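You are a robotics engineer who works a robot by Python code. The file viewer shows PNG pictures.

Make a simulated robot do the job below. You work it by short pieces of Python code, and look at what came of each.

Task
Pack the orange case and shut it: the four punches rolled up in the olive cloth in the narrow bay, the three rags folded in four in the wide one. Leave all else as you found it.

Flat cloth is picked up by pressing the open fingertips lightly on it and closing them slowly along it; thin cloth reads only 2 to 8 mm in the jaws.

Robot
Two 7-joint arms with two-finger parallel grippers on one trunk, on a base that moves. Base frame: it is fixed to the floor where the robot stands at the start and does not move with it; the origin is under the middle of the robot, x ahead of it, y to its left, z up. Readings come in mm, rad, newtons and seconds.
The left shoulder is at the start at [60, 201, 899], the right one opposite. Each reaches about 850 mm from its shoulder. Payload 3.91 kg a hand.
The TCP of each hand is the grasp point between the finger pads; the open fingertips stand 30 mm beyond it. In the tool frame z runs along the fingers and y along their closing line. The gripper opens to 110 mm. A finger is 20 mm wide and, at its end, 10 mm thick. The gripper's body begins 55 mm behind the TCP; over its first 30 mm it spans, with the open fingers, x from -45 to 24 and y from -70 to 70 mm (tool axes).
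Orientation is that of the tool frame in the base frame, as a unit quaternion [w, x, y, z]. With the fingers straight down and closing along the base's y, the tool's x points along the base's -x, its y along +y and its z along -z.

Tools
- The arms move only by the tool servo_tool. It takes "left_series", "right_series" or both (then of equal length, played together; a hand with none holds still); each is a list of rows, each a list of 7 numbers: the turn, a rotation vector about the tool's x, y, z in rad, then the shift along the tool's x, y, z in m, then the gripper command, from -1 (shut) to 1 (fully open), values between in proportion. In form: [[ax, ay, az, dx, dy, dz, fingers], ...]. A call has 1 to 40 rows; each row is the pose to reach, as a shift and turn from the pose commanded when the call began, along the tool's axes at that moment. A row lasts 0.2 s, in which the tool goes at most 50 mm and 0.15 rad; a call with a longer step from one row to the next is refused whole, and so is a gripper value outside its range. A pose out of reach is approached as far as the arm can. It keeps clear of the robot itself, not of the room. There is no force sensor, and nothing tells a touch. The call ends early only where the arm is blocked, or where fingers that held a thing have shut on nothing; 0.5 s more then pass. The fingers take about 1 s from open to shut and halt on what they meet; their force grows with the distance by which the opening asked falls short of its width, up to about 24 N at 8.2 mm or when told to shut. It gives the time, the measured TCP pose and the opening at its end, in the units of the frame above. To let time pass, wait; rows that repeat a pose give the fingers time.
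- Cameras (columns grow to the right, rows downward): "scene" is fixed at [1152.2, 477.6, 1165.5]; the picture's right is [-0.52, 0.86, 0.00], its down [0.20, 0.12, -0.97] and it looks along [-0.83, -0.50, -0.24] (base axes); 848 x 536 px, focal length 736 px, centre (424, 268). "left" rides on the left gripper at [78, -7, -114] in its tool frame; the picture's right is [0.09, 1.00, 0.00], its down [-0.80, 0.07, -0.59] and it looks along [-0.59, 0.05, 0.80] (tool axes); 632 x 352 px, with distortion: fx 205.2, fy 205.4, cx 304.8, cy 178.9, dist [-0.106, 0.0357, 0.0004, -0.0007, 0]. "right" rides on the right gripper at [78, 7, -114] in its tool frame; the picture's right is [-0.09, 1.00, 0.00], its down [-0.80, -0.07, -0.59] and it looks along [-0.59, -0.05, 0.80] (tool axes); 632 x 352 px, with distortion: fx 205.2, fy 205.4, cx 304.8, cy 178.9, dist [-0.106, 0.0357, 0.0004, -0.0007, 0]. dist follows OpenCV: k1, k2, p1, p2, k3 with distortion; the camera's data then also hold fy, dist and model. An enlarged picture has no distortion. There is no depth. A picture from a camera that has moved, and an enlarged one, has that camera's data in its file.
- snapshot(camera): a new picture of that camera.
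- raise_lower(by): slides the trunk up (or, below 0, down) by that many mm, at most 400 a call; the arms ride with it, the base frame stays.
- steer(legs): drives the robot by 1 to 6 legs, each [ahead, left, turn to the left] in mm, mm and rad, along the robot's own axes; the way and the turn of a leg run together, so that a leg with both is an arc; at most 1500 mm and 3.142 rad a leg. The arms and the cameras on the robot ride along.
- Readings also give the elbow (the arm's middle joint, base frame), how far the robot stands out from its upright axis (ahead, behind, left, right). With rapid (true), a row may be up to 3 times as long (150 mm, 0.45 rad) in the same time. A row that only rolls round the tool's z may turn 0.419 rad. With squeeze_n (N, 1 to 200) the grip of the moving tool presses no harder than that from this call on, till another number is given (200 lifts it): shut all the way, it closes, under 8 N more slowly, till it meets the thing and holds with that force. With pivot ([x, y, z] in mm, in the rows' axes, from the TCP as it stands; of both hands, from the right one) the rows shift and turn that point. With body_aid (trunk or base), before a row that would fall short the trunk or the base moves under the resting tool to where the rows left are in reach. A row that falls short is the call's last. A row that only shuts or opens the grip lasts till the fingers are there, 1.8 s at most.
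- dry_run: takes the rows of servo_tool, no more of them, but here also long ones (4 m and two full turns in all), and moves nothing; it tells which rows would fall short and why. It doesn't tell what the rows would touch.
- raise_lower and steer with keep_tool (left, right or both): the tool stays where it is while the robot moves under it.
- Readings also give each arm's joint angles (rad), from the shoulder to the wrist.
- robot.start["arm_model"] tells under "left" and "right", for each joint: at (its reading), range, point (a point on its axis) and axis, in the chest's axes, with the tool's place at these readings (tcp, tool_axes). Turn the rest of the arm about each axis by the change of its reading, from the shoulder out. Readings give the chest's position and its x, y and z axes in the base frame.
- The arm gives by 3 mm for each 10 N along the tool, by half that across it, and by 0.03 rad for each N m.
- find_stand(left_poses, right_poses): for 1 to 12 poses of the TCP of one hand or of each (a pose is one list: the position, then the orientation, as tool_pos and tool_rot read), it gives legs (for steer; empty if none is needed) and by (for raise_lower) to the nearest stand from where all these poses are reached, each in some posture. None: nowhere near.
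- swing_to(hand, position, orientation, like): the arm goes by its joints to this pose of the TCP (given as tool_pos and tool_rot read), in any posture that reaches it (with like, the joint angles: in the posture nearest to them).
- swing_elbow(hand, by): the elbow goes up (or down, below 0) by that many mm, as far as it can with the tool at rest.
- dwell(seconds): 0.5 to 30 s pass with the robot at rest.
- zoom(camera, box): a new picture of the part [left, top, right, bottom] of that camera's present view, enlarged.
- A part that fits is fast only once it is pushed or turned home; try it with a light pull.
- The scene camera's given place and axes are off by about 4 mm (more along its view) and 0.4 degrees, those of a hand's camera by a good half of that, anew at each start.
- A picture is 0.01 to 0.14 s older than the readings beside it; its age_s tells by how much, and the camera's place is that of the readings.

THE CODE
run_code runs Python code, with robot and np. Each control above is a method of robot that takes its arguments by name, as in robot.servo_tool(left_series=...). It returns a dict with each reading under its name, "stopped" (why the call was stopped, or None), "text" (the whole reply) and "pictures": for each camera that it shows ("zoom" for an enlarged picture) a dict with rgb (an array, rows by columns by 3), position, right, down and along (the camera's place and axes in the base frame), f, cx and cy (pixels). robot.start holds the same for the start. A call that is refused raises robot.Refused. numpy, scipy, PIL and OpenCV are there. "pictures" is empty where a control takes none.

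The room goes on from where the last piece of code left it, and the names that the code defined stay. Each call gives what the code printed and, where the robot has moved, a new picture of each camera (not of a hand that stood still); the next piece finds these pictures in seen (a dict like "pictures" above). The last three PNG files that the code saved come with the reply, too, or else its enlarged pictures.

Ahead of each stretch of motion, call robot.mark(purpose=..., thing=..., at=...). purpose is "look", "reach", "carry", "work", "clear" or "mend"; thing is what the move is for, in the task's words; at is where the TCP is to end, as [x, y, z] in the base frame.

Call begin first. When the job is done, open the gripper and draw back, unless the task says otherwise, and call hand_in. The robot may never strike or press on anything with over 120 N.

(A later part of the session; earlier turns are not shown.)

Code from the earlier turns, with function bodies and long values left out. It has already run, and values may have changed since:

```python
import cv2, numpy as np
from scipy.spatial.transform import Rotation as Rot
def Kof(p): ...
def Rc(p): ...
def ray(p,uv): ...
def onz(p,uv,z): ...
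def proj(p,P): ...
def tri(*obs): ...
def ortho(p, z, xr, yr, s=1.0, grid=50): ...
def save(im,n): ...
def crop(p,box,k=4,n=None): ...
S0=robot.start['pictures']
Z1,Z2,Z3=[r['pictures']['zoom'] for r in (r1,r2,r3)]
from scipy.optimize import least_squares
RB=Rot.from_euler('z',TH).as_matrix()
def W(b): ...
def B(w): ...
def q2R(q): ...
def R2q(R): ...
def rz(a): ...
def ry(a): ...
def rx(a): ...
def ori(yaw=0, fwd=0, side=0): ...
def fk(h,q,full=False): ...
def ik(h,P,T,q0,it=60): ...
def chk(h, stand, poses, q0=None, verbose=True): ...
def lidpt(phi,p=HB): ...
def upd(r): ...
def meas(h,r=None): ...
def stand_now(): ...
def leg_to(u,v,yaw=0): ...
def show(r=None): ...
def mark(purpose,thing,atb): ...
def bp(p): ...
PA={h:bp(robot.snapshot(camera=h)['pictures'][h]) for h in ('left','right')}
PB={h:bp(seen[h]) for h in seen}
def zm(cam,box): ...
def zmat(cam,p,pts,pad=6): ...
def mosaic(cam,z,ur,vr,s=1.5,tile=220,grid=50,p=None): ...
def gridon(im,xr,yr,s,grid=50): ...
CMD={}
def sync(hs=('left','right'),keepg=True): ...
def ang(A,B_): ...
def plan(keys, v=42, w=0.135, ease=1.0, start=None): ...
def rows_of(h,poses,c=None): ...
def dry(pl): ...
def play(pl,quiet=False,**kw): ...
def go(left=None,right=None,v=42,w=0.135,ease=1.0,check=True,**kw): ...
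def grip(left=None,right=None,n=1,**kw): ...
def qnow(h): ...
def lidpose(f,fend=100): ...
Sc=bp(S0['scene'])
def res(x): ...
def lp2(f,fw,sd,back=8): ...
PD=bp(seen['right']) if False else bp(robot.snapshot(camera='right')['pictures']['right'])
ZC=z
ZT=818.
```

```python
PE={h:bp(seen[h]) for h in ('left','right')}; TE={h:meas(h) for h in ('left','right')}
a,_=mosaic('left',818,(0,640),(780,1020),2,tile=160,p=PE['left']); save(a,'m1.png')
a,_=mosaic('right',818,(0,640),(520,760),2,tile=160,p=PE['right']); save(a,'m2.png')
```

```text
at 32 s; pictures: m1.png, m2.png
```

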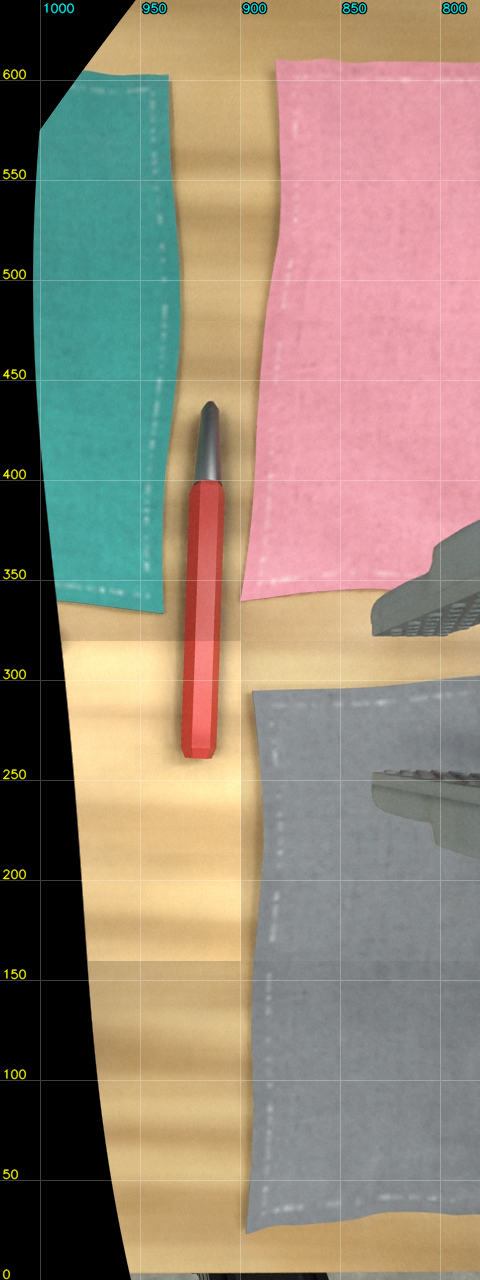

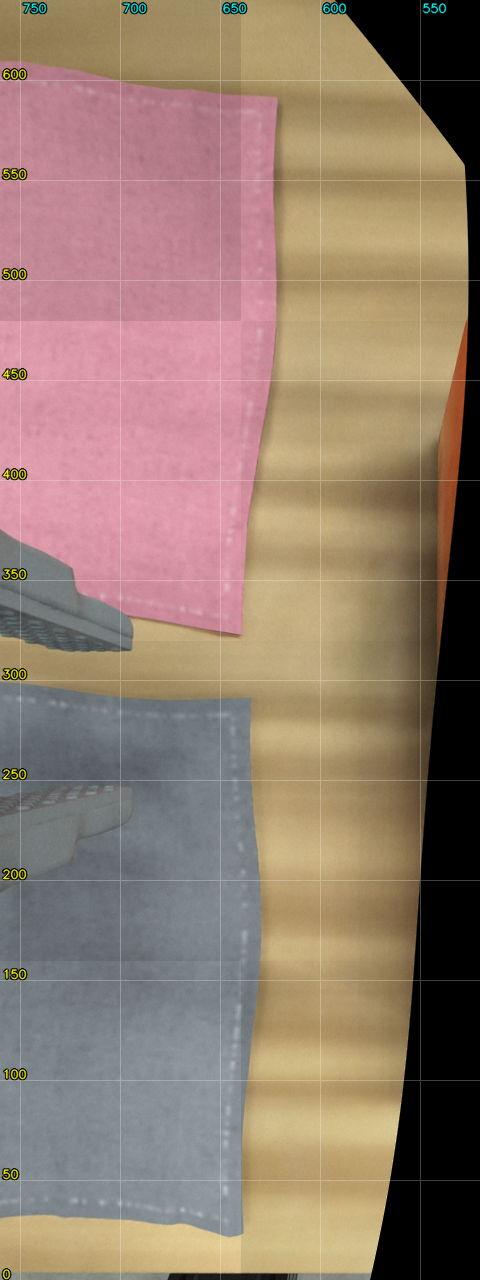

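```python
def o2b(px,top,left,s,z=818): return np.array([top-px[1]/s,left-px[0]/s,z])
OBS=[]  # (name, hand, picture, unit ray in camera axes)
def addo(n,h,p,X):
    d=(np.array(X)-p['position'])@Rc(p); OBS.append((n,h,p,d/np.linalg.norm(d)))
for n,px in dict(tFL=(589,233),tFR=(958,233),tNL=(587,605),tNR=(954,604),pFL=(1031,225),pNL=(1008,595),pNR=(1375,613),pFR=(1397,243),gFL=(1014,658),gFR=(1383,656),oFR=(538,539)).items(): addo(n,'left',PB['left'],o2b(px,760,1620,1.4))
for n,px in dict(tFL=(585,221),tFR=(956,225),tNL=(585,595),tNR=(952,596),pNL=(1005,587),pNR=(1370,608),pFR=(1395,238),gFL=(1009,649),gFR=(1376,651),oFR=(535,528)).items(): addo(n,'right',PB['right'],o2b(px,760,1620,1.4))
for n,px in dict(tFR=(169,74),tNR=(164,613),pFL=(276,59),pNL=(240,601),gFL=(252,691),gNL=(246,1234)).items(): addo(n,'left',PE['left'],o2b(px,640,1020,2))
for n,px in dict(pFR=(278,97),pNR=(242,636),gFR=(251,697),gNR=(244,1233)).items(): addo(n,'right',PE['right'],o2b(px,640,760,2))
addo('gNL','right',bp(Z1),onz(bp(Z1),(588,79),818)[0]); addo('gNL','left',bp(Z2),onz(bp(Z2),(300,99),818)[0])
addo('gNR','right',bp(Z1),onz(bp(Z1),(402,72),818)[0]); addo('tNL','right',bp(Z1),onz(bp(Z1),(546,233),818)[0]);addo('pNL','right',bp(Z1),onz(bp(Z1),(391,231),818)[0])
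addo('oFR','left',bp(Z2),onz(bp(Z2),(323,233),818)[0])
names=sorted({o[0] for o in OBS})
def solve():
    X0=np.array([[ (o[2]['position']+(Rc(o[2])@o[3])*((820-o[2]['position'][2])/(Rc(o[2])@o[3])[2]))[:2] for o in OBS if o[0]==n][0] for n in names])
    def res(x):
        c={'left':x[0:6],'right':x[6:12]}; z=x[12]; X=x[13:].reshape(-1,2); out=[]
        for n,h,p,d in OBS:
            R=Rc(p)@Rot.from_rotvec(c[h][:3]).as_matrix(); o=p['position']+Rc(p)@c[h][3:]
            e=(np.r_[X[names.index(n)],z]-o)@R; L=np.linalg.norm(e); out+=list(np.cross(e,d)/(0.7+0.0012*L))
        for h in c: out+=list(c[h][:3]/0.004)+list(c[h][3:]/1.5)
        return np.array(out)
    s=least_squares(res,np.r_[np.zeros(12),820,X0.ravel()],x_scale=np.r_[[.003]*3,[1]*3,[.003]*3,[1]*3,[1]*(1+X0.size)])
    cov=np.linalg.inv(s.jac.T@s.jac); return s,np.sqrt(np.diag(cov))
s,sd=solve()
print('rms',np.sqrt(np.mean(s.fun**2)),'z',s.x[12],sd[12]); print(np.degrees(s.x[:3]).round(2).tolist(),s.x[3:6],np.degrees(s.x[6:9]).round(2).tolist(),s.x[9:12])
COR=dict(zip(names,s.x[13:].reshape(-1,2))); print(COR)
CAL={'left':s.x[:6].copy(),'right':s.x[6:12].copy()}
```

```text
rms 0.36337141204754947 z 824.314556773358 1.3504700416800735
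[-0.12, -0.26, 0.11] [-0.2  0.7  1.7] [0.14, 0.09, -0.2] [-1.2  1.3 -0.3]
{'gFL': array([292.8, 893.9]), 'gFR': array([292.4, 633.7]), 'gNL': array([ 29.5, 897.2]), 'gNR': array([ 29.6, 635.9]), 'oFR': array([ 376.8, 1231.2]), 'pFL': array([598.9, 880.8]), 'pFR': array([585.4, 621.6]), 'pNL': array([336.9, 898.5]), 'pNR': array([322.6, 638.4]), 'tFL': array([ 594. , 1193.9]), 'tFR': array([592.6, 932.6]), 'tNL': array([ 330.5, 1195.5]), 'tNR': array([330.8, 936. ])}
at 32 s; pictures: none, as the robot has not moved
```

```python
def bp(p,h=None):
    q=dict(p); q['position']=B(p['position'])
    for k in ('right','down','along'): q[k]=RB.T@np.array(p[k])
    if h in CAL:
        R=Rc(q); q['position']=q['position']+R@CAL[h][3:]; R=R@Rot.from_rotvec(CAL[h][:3]).as_matrix()
        q['right'],q['down'],q['along']=R.T
    return q
def zm(cam,box): return bp(robot.zoom(camera=cam,box=[int(x) for x in box])['pictures']['zoom'],cam)
def snap(cam): return bp(robot.snapshot(camera=cam)['pictures'][cam],cam)
def mosaic(cam,z,ur,vr,s=1.5,tile=220,grid=50,p=None,_m=mosaic): return _m(cam,z,ur,vr,s,tile,grid,p or snap(cam))
ZC_=824.
go(left=[((268,876,880),None,40),((268,876,858),None,40)],right=[((268,652,880),None,40),((268,652,858),None,40)],v=[35,15])
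go(left=[((268,876,852),)],right=[((268,652,852),)],v=4,ease=0.5,check=False)
def tips(n='t.png',box=(230,90,390,210),hs=('left','right')):
    save(np.hstack([zm(h,box)['rgb'] for h in hs]),n)
tips()
```

```text
t 33.6 left rows 6 at [267.3 876.  858.5] err [-0.7  0.   0.5] rot 0.005 w 40.0
t 33.6 right rows 6 at [268.3 651.9 858. ] err [ 0.3 -0.1  0. ] rot 0.006 w 40.0
t 34.5 left rows 3 at [267.1 875.6 853.3] err [-0.9 -0.4  1.3] rot 0.005 w 40.0
t 34.5 right rows 3 at [268.4 651.6 852.8] err [ 0.4 -0.4  0.8] rot 0.004 w 40.0
at 35 s; pictures: scene, right, left, t.png
```

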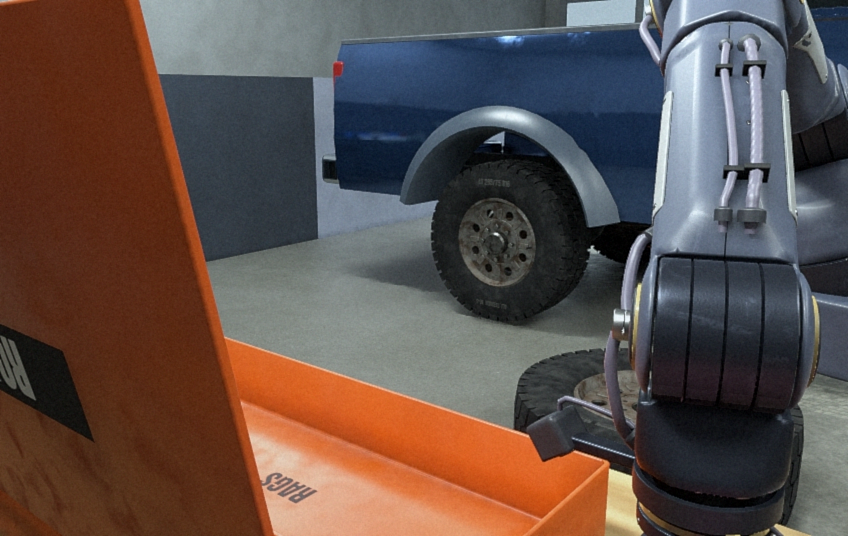

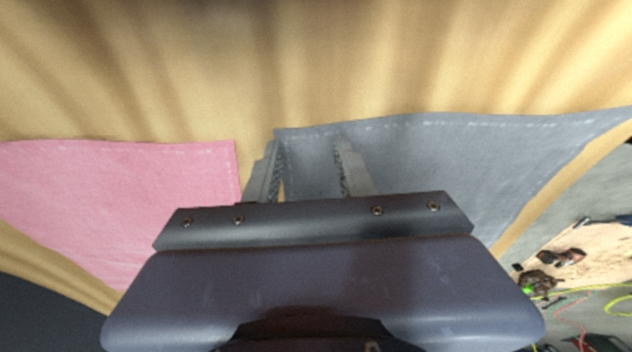

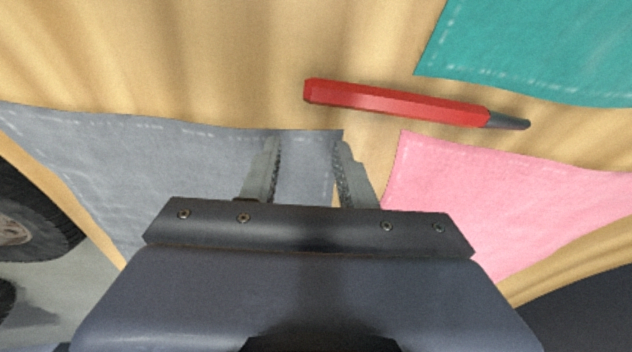

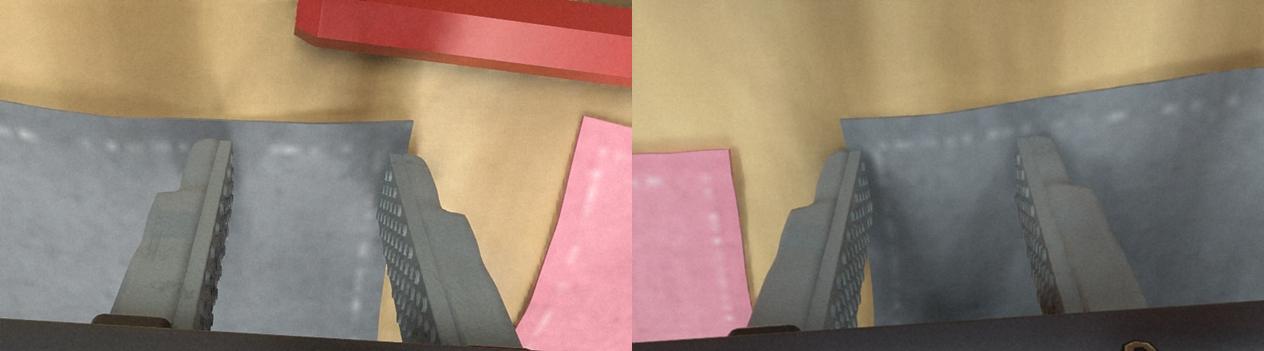

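```python
def pinch(hs,dz=-1,step=5,shift=None):
    pl={}; n=int(np.ceil((max(CMD[h][2] for h in hs)-12)/step))
    for h in hs:
        P,R,g=CMD[h]; P=P+[0,0,dz]; sh=np.zeros(3) if shift is None else np.array(shift[h],float)
        pl[h]=[(P+sh*(i+1)/n,R,g+(12-g)*(i+1)/n) for i in range(n)]+[(P+sh,R,0.)]
    return play(pl)
mark('work','grey rag',(268,765,851))
pinch(('left','right')); tips()
```

```text
t 47.2 left rows 7 at [267.3 875.4 851.8] err [-0.7 -0.6  0.8] rot 0.003 w 0.0
t 47.2 right rows 7 at [267.9 652.7 852.6] err [-0.1  0.7  1.6] rot 0.004 w 3.1
at 47 s; pictures: scene, right, left, t.png
```

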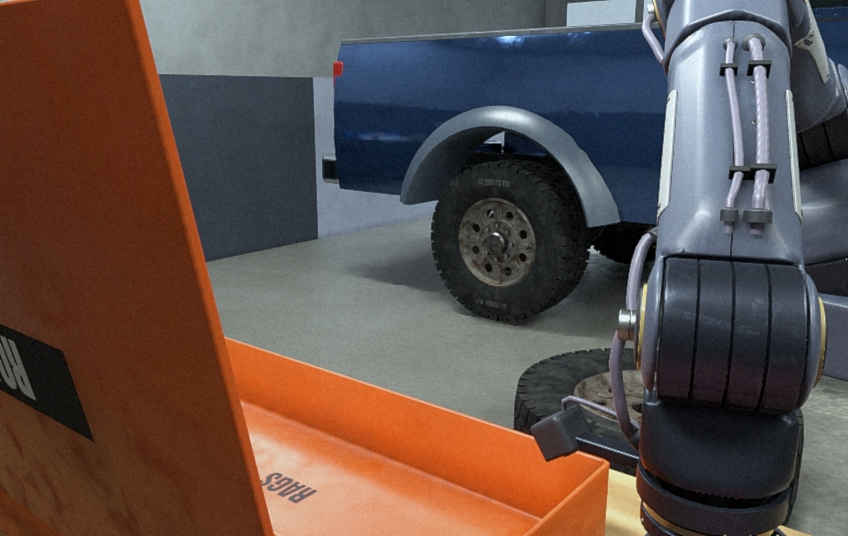

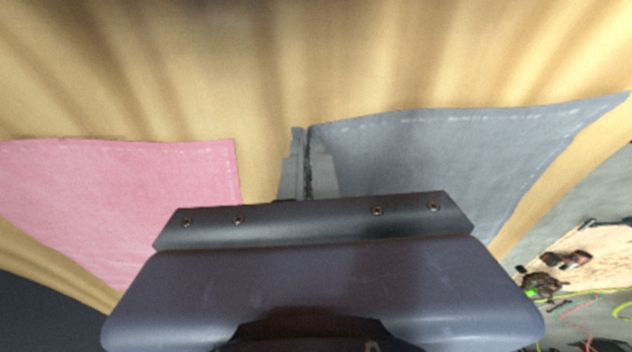

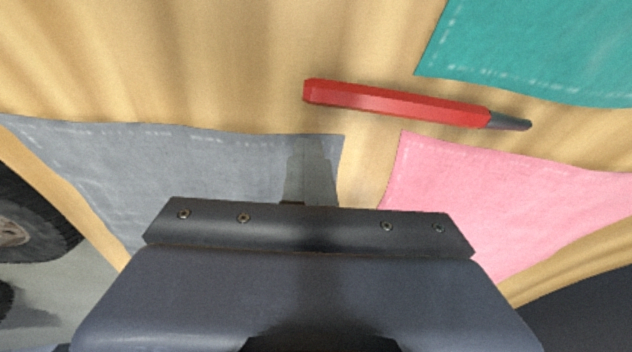

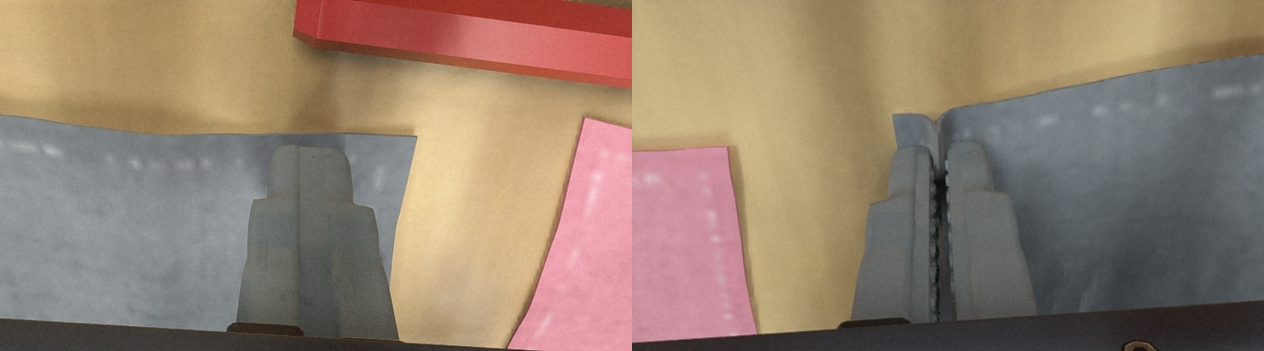

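```python
mark('mend','grey rag',(268,874,849))
go(left=[((268,875,857),None,6),((268.5,874,857),None,40)],v=2.5,ease=0.3,check=False)
go(left=[((268,874,849.3),None,40)],v=4,ease=0.5,check=False)
def pinch(hs,dz=-0.3,step=5,shift=None):
    pl={}; n=int(np.ceil((max(CMD[h][2] for h in hs)-12)/step))
    for h in hs:
        P,R,g=CMD[h]; sh=(np.zeros(3) if shift is None else np.array(shift[h],float))+[0,0,dz]
        pl[h]=[(P+sh*(i+1)/n,R,g+(12-g)*(i+1)/n) for i in range(n)]+[(P+sh,R,0.)]
    return play(pl)
pinch(('left',),shift={'left':(-2,0,0)}); tips()
```

```text
t 48.3 left rows 4 at [268.5 873.5 858.1] err [ 0.  -0.5  1.1] rot 0.006 w 40.0
t 49.3 left rows 3 at [267.6 873.8 851.5] err [-0.4 -0.2  2.2] rot 0.003 w 40.0
t 57.2 left rows 7 at [265.8 873.5 851.5] err [-0.2 -0.5  2.5] rot 0.002 w 4.0
at 57 s; pictures: scene, left, t.png
```

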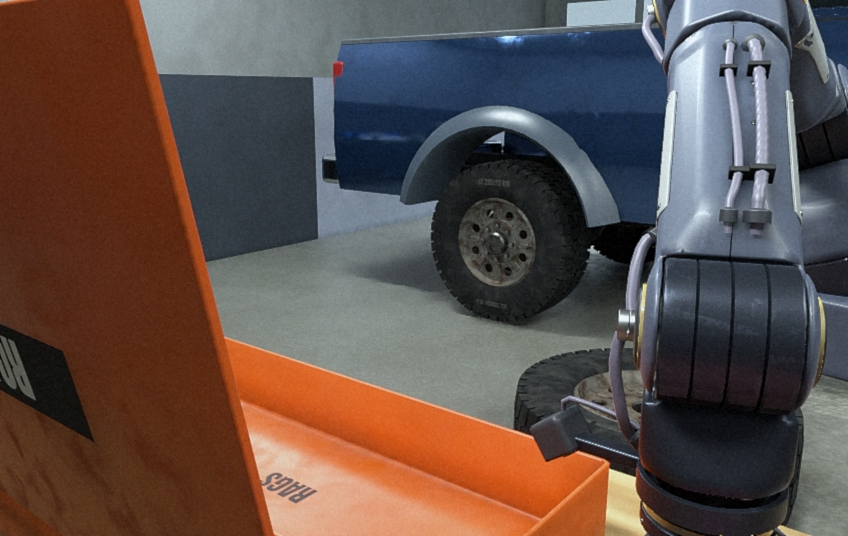

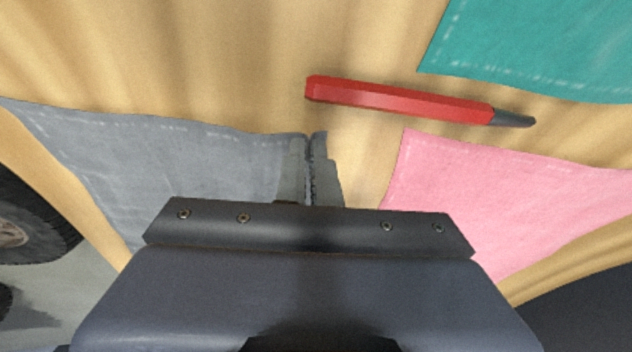

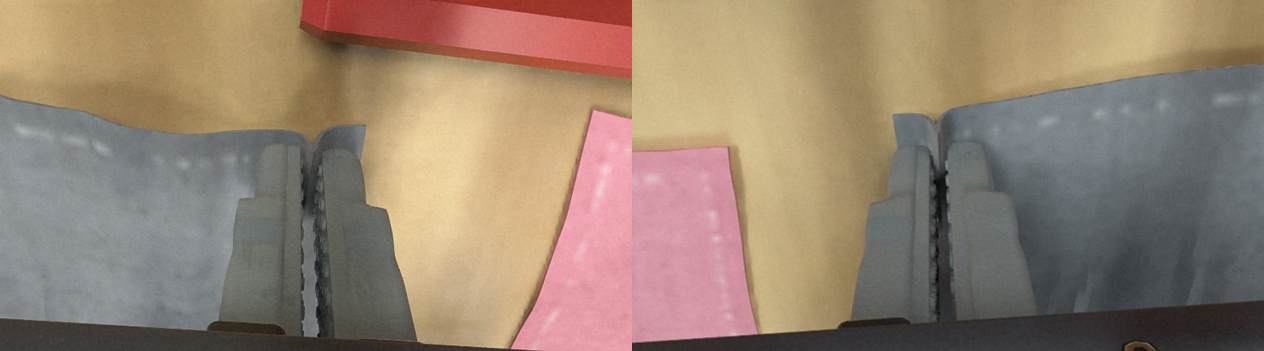

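```python
def tip(p,R,g=None): return (np.array(p,float)-30*R[:,2],R,g)
def arc1(v0,v1,yaw):
    return [tip((u,v0+(v1-v0)*f,z),ori(yaw,t)) for u,z,t,f in ((258,845,3,0),(225,885,12,.2),(175,898,22,.5),(128,875,31,.8),(100,846,35,1))]
mark('work','grey rag',(80,765,870))
go(left=arc1(874,876,-90),right=arc1(652,654,90),v=22); show()
```

```text
t 61.6 left rows 13 at [ 81.8 874.9 871.8] err [-1.  -1.1  1.2] rot 0.003 w 2.4
t 61.6 right rows 13 at [ 82.6 654.1 871.3] err [-0.2  0.1  0.7] rot 0.006 w 2.9
t 61.6 stopped None stand [-349.6  764.8 1134.6   -0.1]
  left [ 81.8 874.9 871.8] z [0.57, 0.0, -0.82] y [0.82, 0.0, 0.57] w 2.4 q [-0.562, 1.025, -0.372, 2.238, 0.389, -0.585, -1.618]
  right [ 82.6 654.1 871.3] z [0.57, 0.0, -0.82] y [-0.82, 0.01, -0.57] w 2.9 q [-0.96, 1.278, -0.81, 2.234, -0.237, -0.548, -0.684]
at 62 s; pictures: scene, right, left
```

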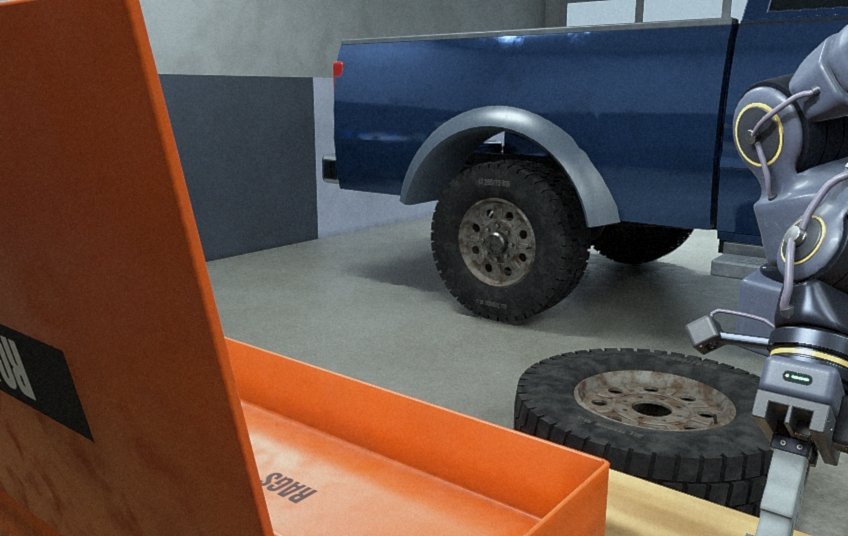

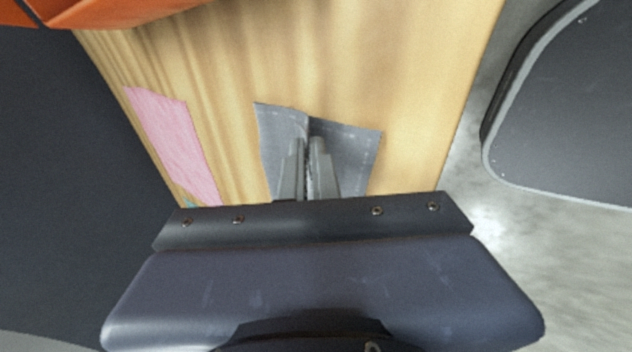

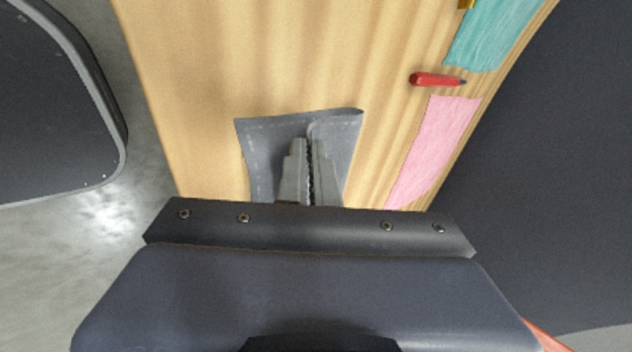

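```python
tips(box=(220,80,400,200))
a,_=mosaic('left',824,(0,240),(820,940),3,tile=130,grid=20)
b,_=mosaic('right',824,(0,240),(590,710),3,tile=130,grid=20)
save(np.hstack([a,b]),'m.png')
```

```text
at 62 s; pictures: t.png, m.png
```

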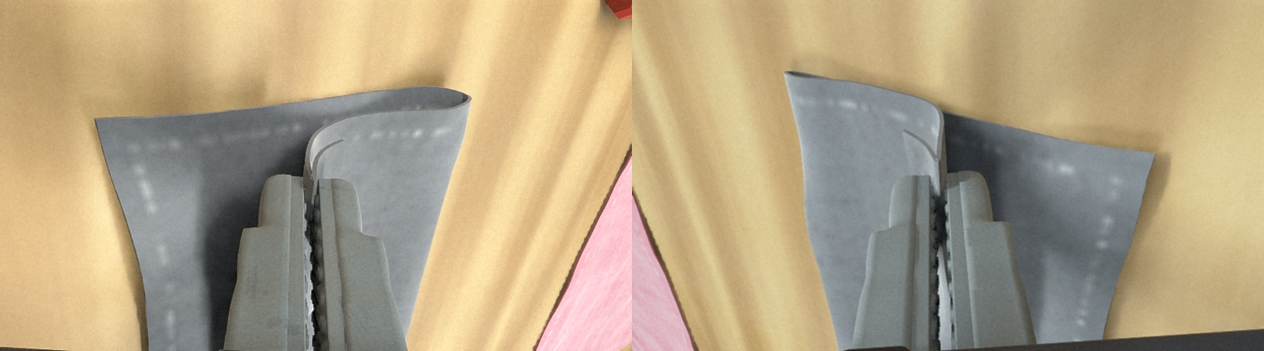

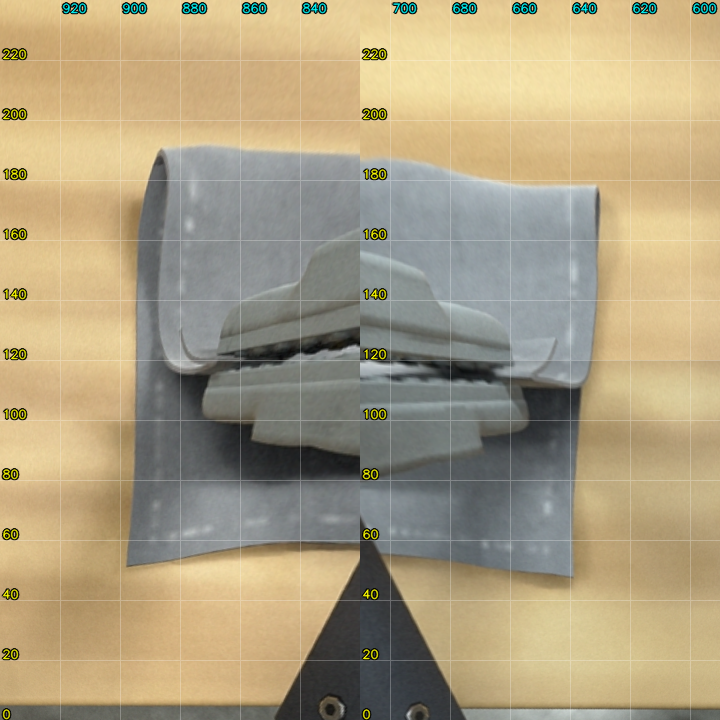

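```python
RL,RR=ori(-90,38),ori(90,38)
go(left=[tip((90,878,836),RL)],right=[tip((93,655,836),RR)],v=8,ease=0.5)
mark('clear','grey rag',(20,765,930))
go(left=[tip((89,878,843),RL,26)],right=[tip((92,655,843),RR,26)],v=3,ease=0.3,check=False)
tips('t0.png',box=(220,80,400,200))
go(left=[tip((66,878,852),RL,30),tip((60,880,900),ori(-90,25),34)],right=[tip((68,655,852),RR,30),tip((62,653,900),ori(90,25),34)],v=[12,25])
tips(box=(200,70,420,200))
```

```text
t 63.5 left rows 3 at [ 70.6 877.4 860.7] err [-0.9 -0.6  1.1] rot 0.003 w 2.4
t 63.5 right rows 3 at [ 74.6 655.2 860.3] err [0.  0.2 0.7] rot 0.004 w 2.9
t 64.4 left rows 3 at [ 69.7 877.4 867.1] err [-0.8 -0.6  0.5] rot 0.004 w 26.4
t 64.4 right rows 3 at [ 73.6 656.1 867. ] err [0.1 1.1 0.4] rot 0.005 w 25.7
t 66.5 left rows 7 at [ 46.9 879.4 928.2] err [-0.5 -0.6  1. ] rot 0.001 w 34.4
t 66.5 right rows 7 at [ 49.2 653.4 927.3] err [-0.1  0.4  0.1] rot 0.005 w 33.7
at 67 s; pictures: scene, right, left, t0.png, t.png
```

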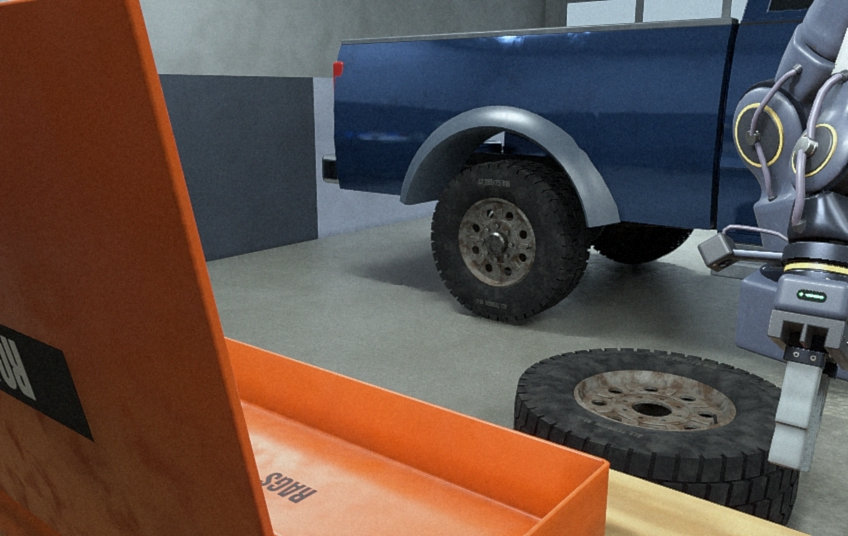

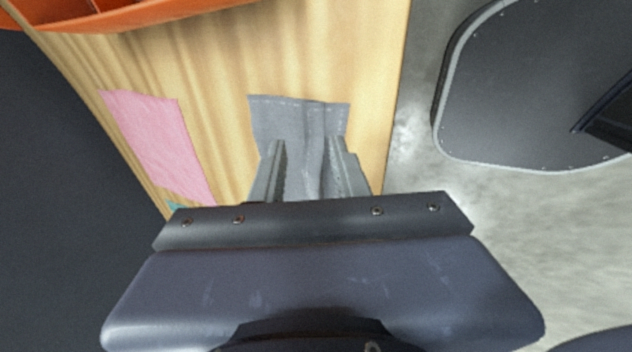

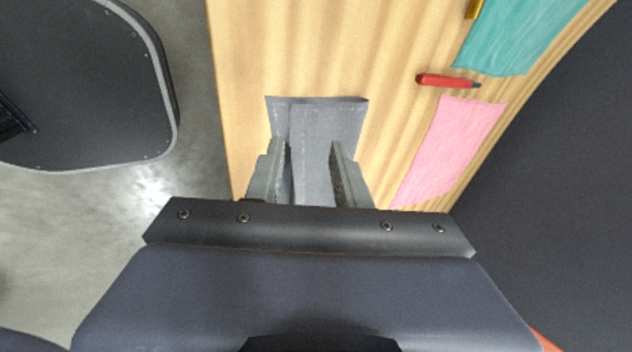

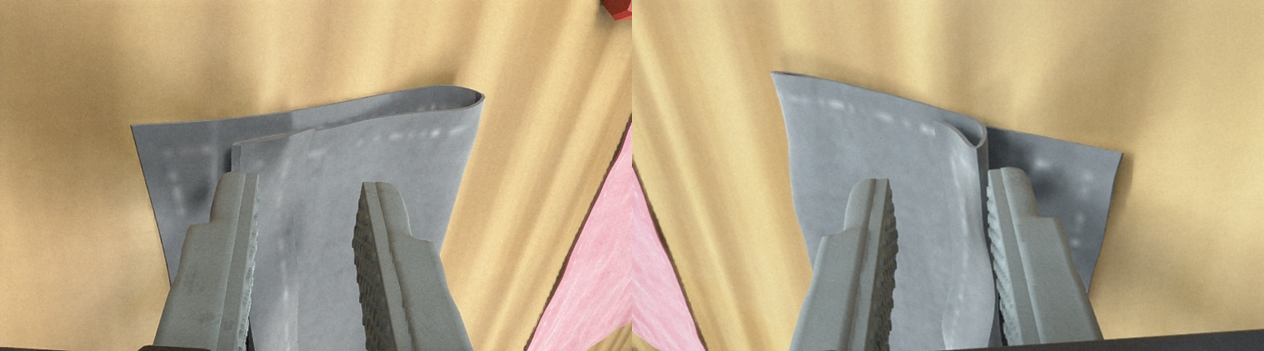

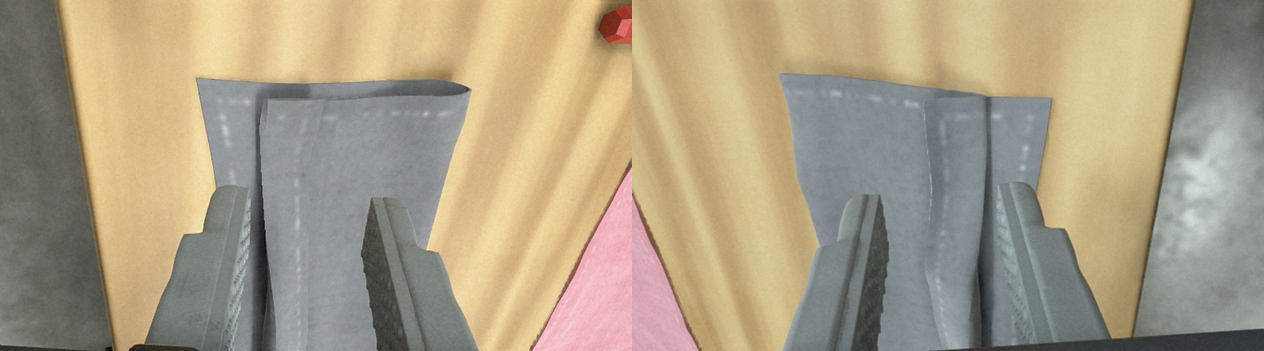

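```python
a,_=mosaic('left',826,(20,210),(760,920),4,tile=100,grid=20)
b,_=mosaic('right',826,(20,210),(610,770),4,tile=100,grid=20)
save(np.hstack([a,b]),'m.png')
```

```text
at 67 s; pictures: m.png
```

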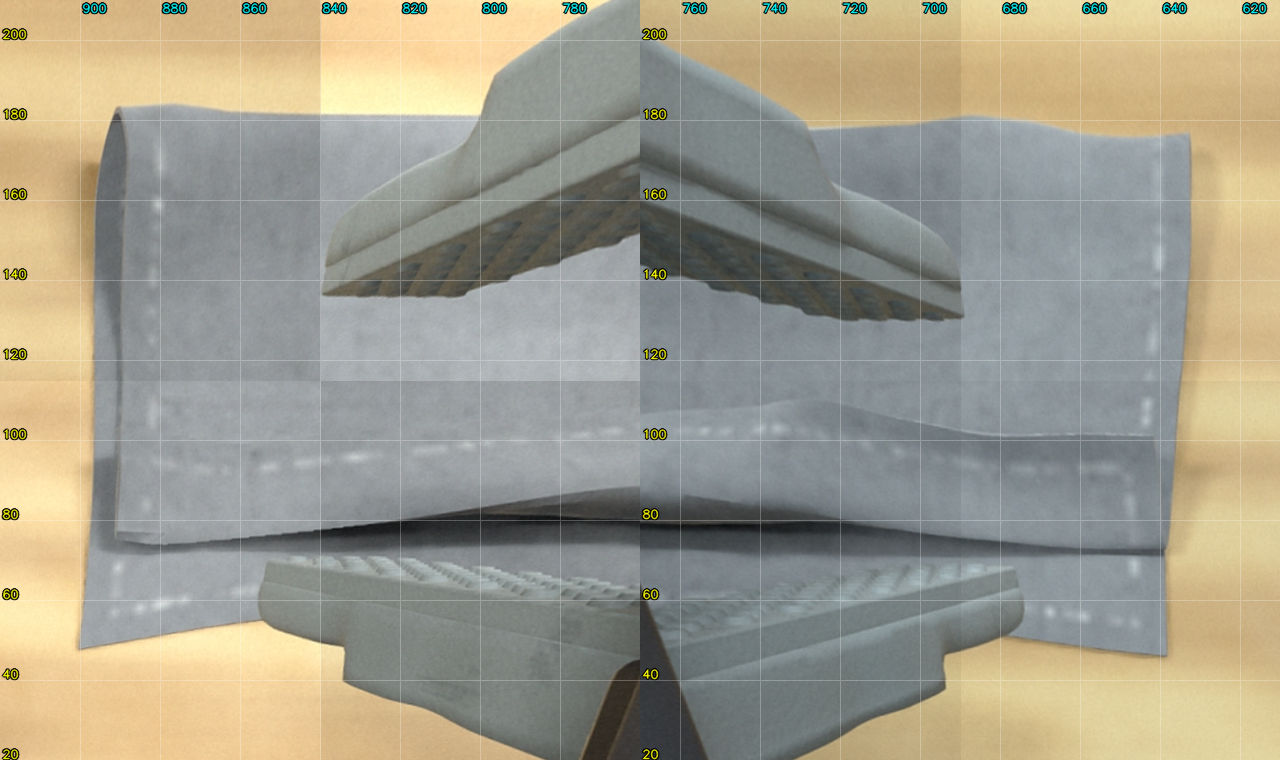

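```python
mark('mend','grey rag',(88,765,855))
go(left=[((88,852,885),ori(-90),50),((88,852,859),)],right=[((88,680,885),ori(90),50),((88,680,859),)],v=[25,12])
go(left=[((88,852,852),)],right=[((88,680,853.3),)],v=4,ease=0.5,check=False)
tips(box=(220,70,400,200))
```

```text
t 68.7 left rows 8 at [ 86.9 851.4 859.8] err [-1.1 -0.6  0.8] rot 0.002 w 49.9
t 68.7 right rows 8 at [ 87.9 679.9 859. ] err [-0.1 -0.1  0. ] rot 0.006 w 50.3
t 69.6 left rows 3 at [ 87.1 851.5 853.2] err [-0.9 -0.5  1.2] rot 0.002 w 49.9
t 69.6 right rows 3 at [ 87.8 680.1 853.3] err [-0.2  0.1  0. ] rot 0.005 w 50.3
at 70 s; pictures: scene, right, left, t.png
```

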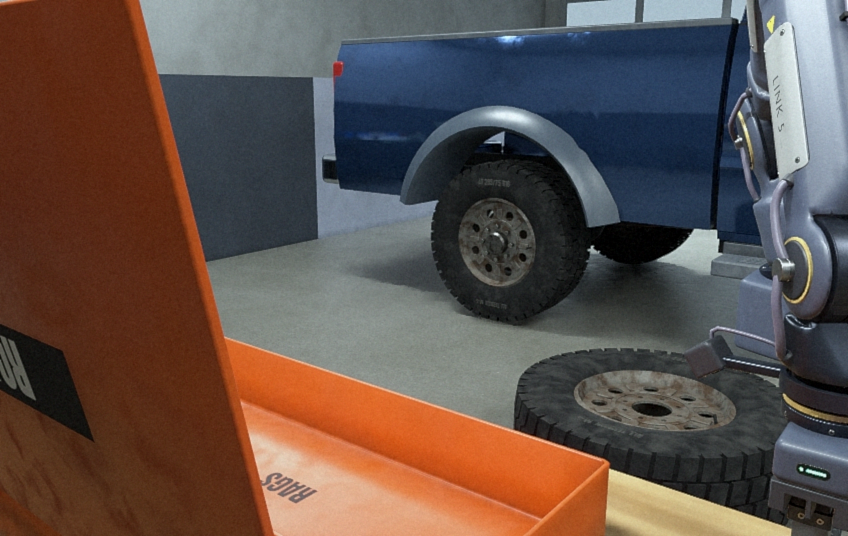

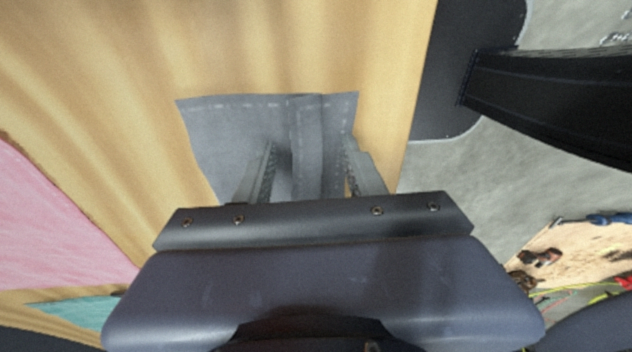

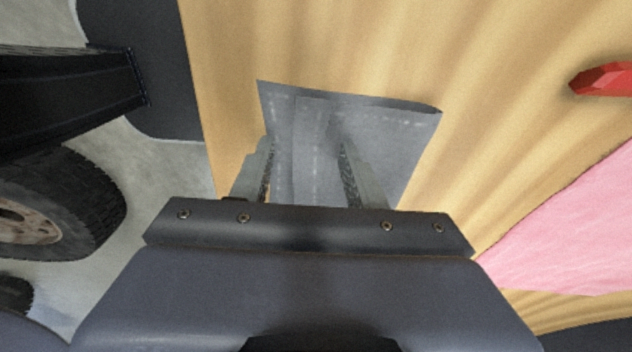

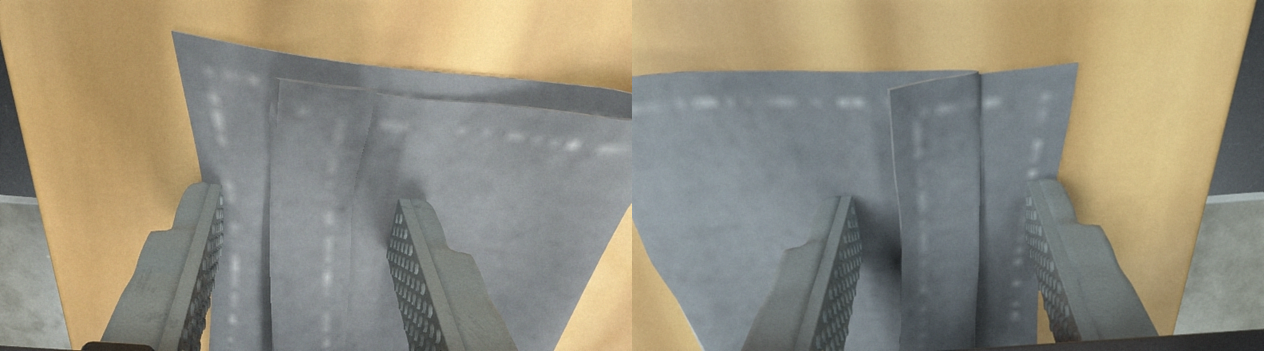

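```python
go(left=[((55,852,853),)],right=[((55,680,853.7),)],v=7,ease=0.5,check=False)
tips(box=(220,70,400,200))
```

```text
t 71.7 left rows 6 at [ 54.5 851.9 853.8] err [-0.5 -0.1  0.8] rot 0.002 w 50.0
t 71.7 right rows 6 at [ 54.7 680.  853.8] err [-0.3  0.   0.1] rot 0.006 w 50.3
at 72 s; pictures: scene, right, left, t.png
```

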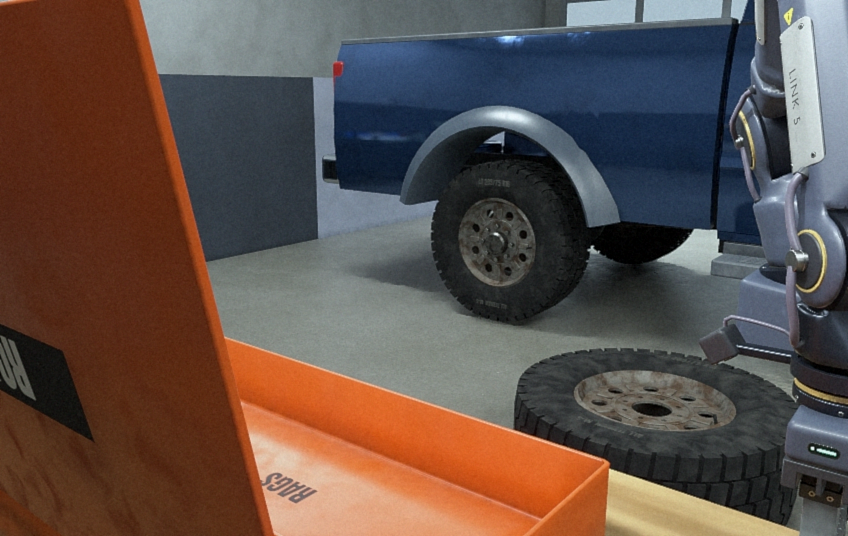

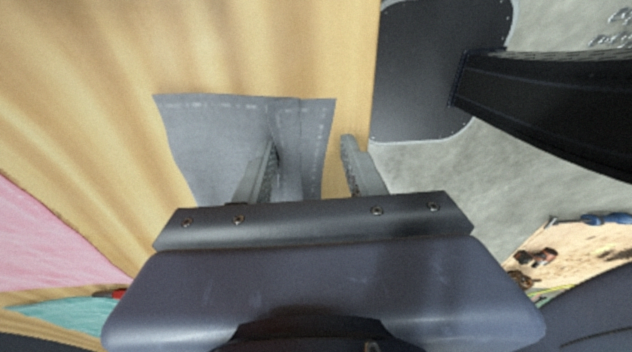

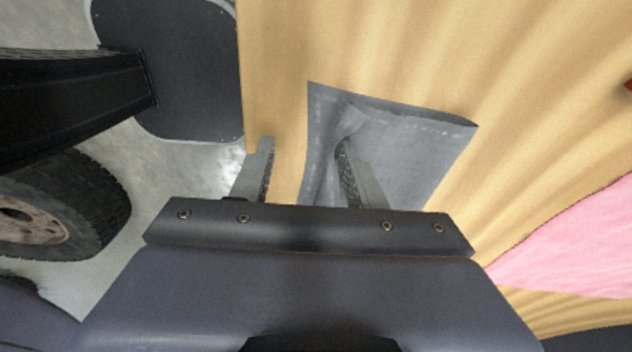

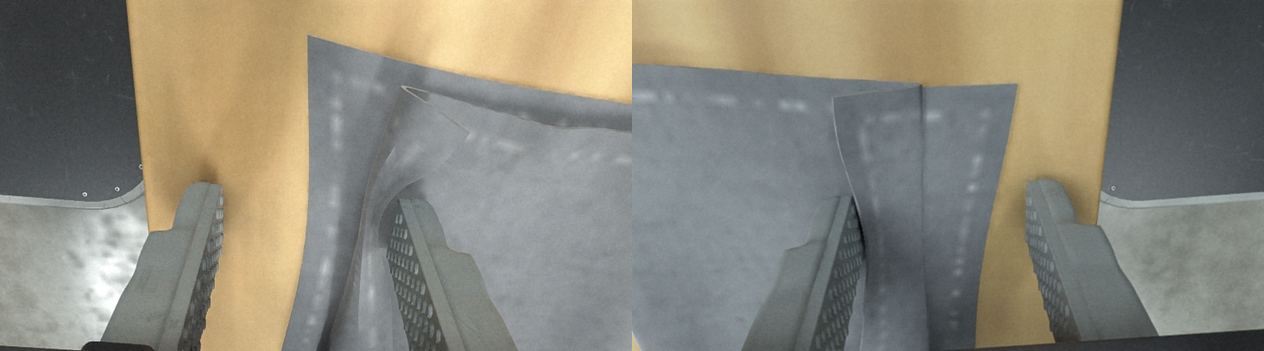

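```python
go(left=[((53,852,853.2),),((38,852,853.5),)],right=[((55,680,855.2),),((38,680,855.3),)],v=6,ease=0.5,check=False)
tips(box=(220,70,400,200))
```

```text
t 73.1 left rows 5 at [ 37.8 851.8 853.8] err [-0.2 -0.2  0.3] rot 0.002 w 50.0
t 73.1 right rows 5 at [ 38.1 680.3 855.4] err [0.1 0.3 0.1] rot 0.006 w 50.3
at 73 s; pictures: scene, right, left, t.png
```

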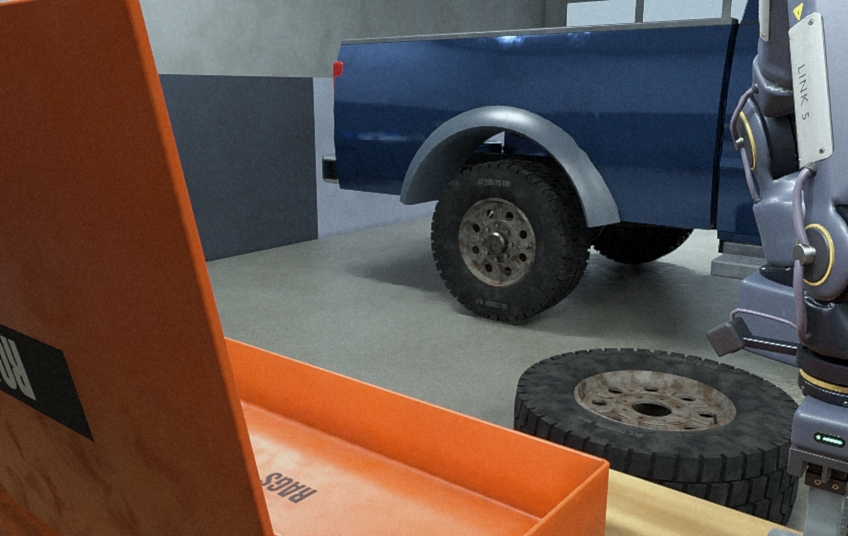

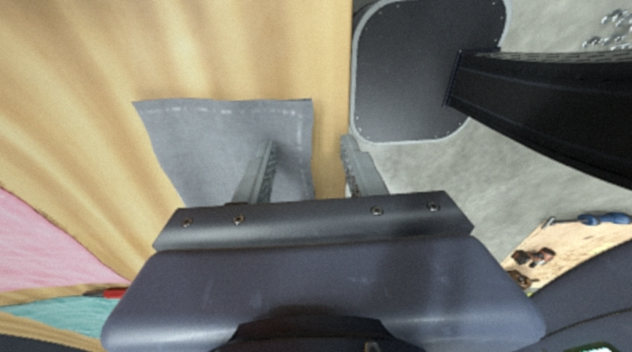

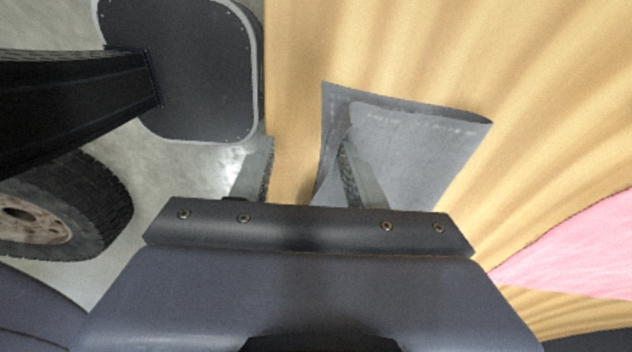

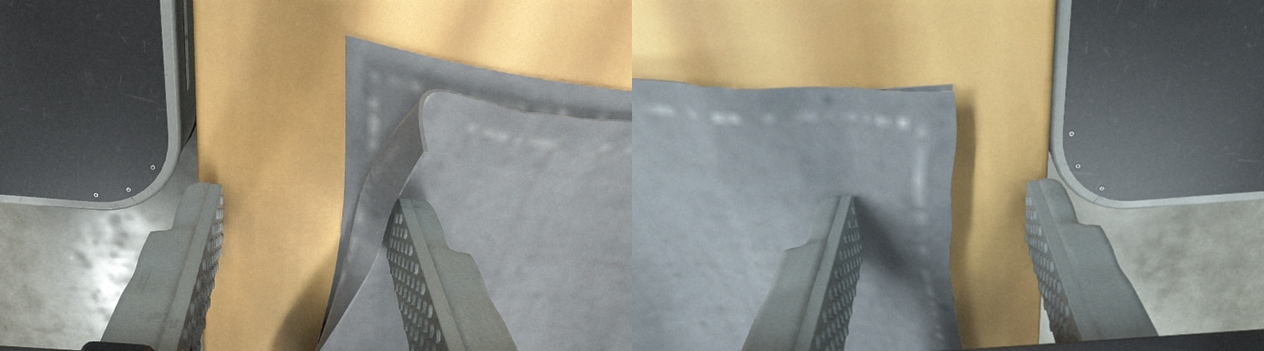

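```python
go(left=[((18,854,854.5),),((12,854,862),),((35,862,930),None,40)],right=[((38,680,855.4),),((38,680,862),),((45,670,930),None,40)],v=[7,8,25],ease=0.5)
a,_=mosaic('left',824,(0,210),(760,930),4,tile=100,grid=20)
b,_=mosaic('right',824,(0,210),(600,770),4,tile=100,grid=20)
save(np.hstack([a,b]),'m.png')
```

```text
t 75.4 left rows 9 at [ 34.5 862.2 930.7] err [-0.5  0.2  0.7] rot 0.005 w 40.9
t 75.4 right rows 9 at [ 45.  669.2 930.8] err [-0.  -0.8  0.8] rot 0.004 w 41.2
at 75 s; pictures: scene, right, left, m.png
```

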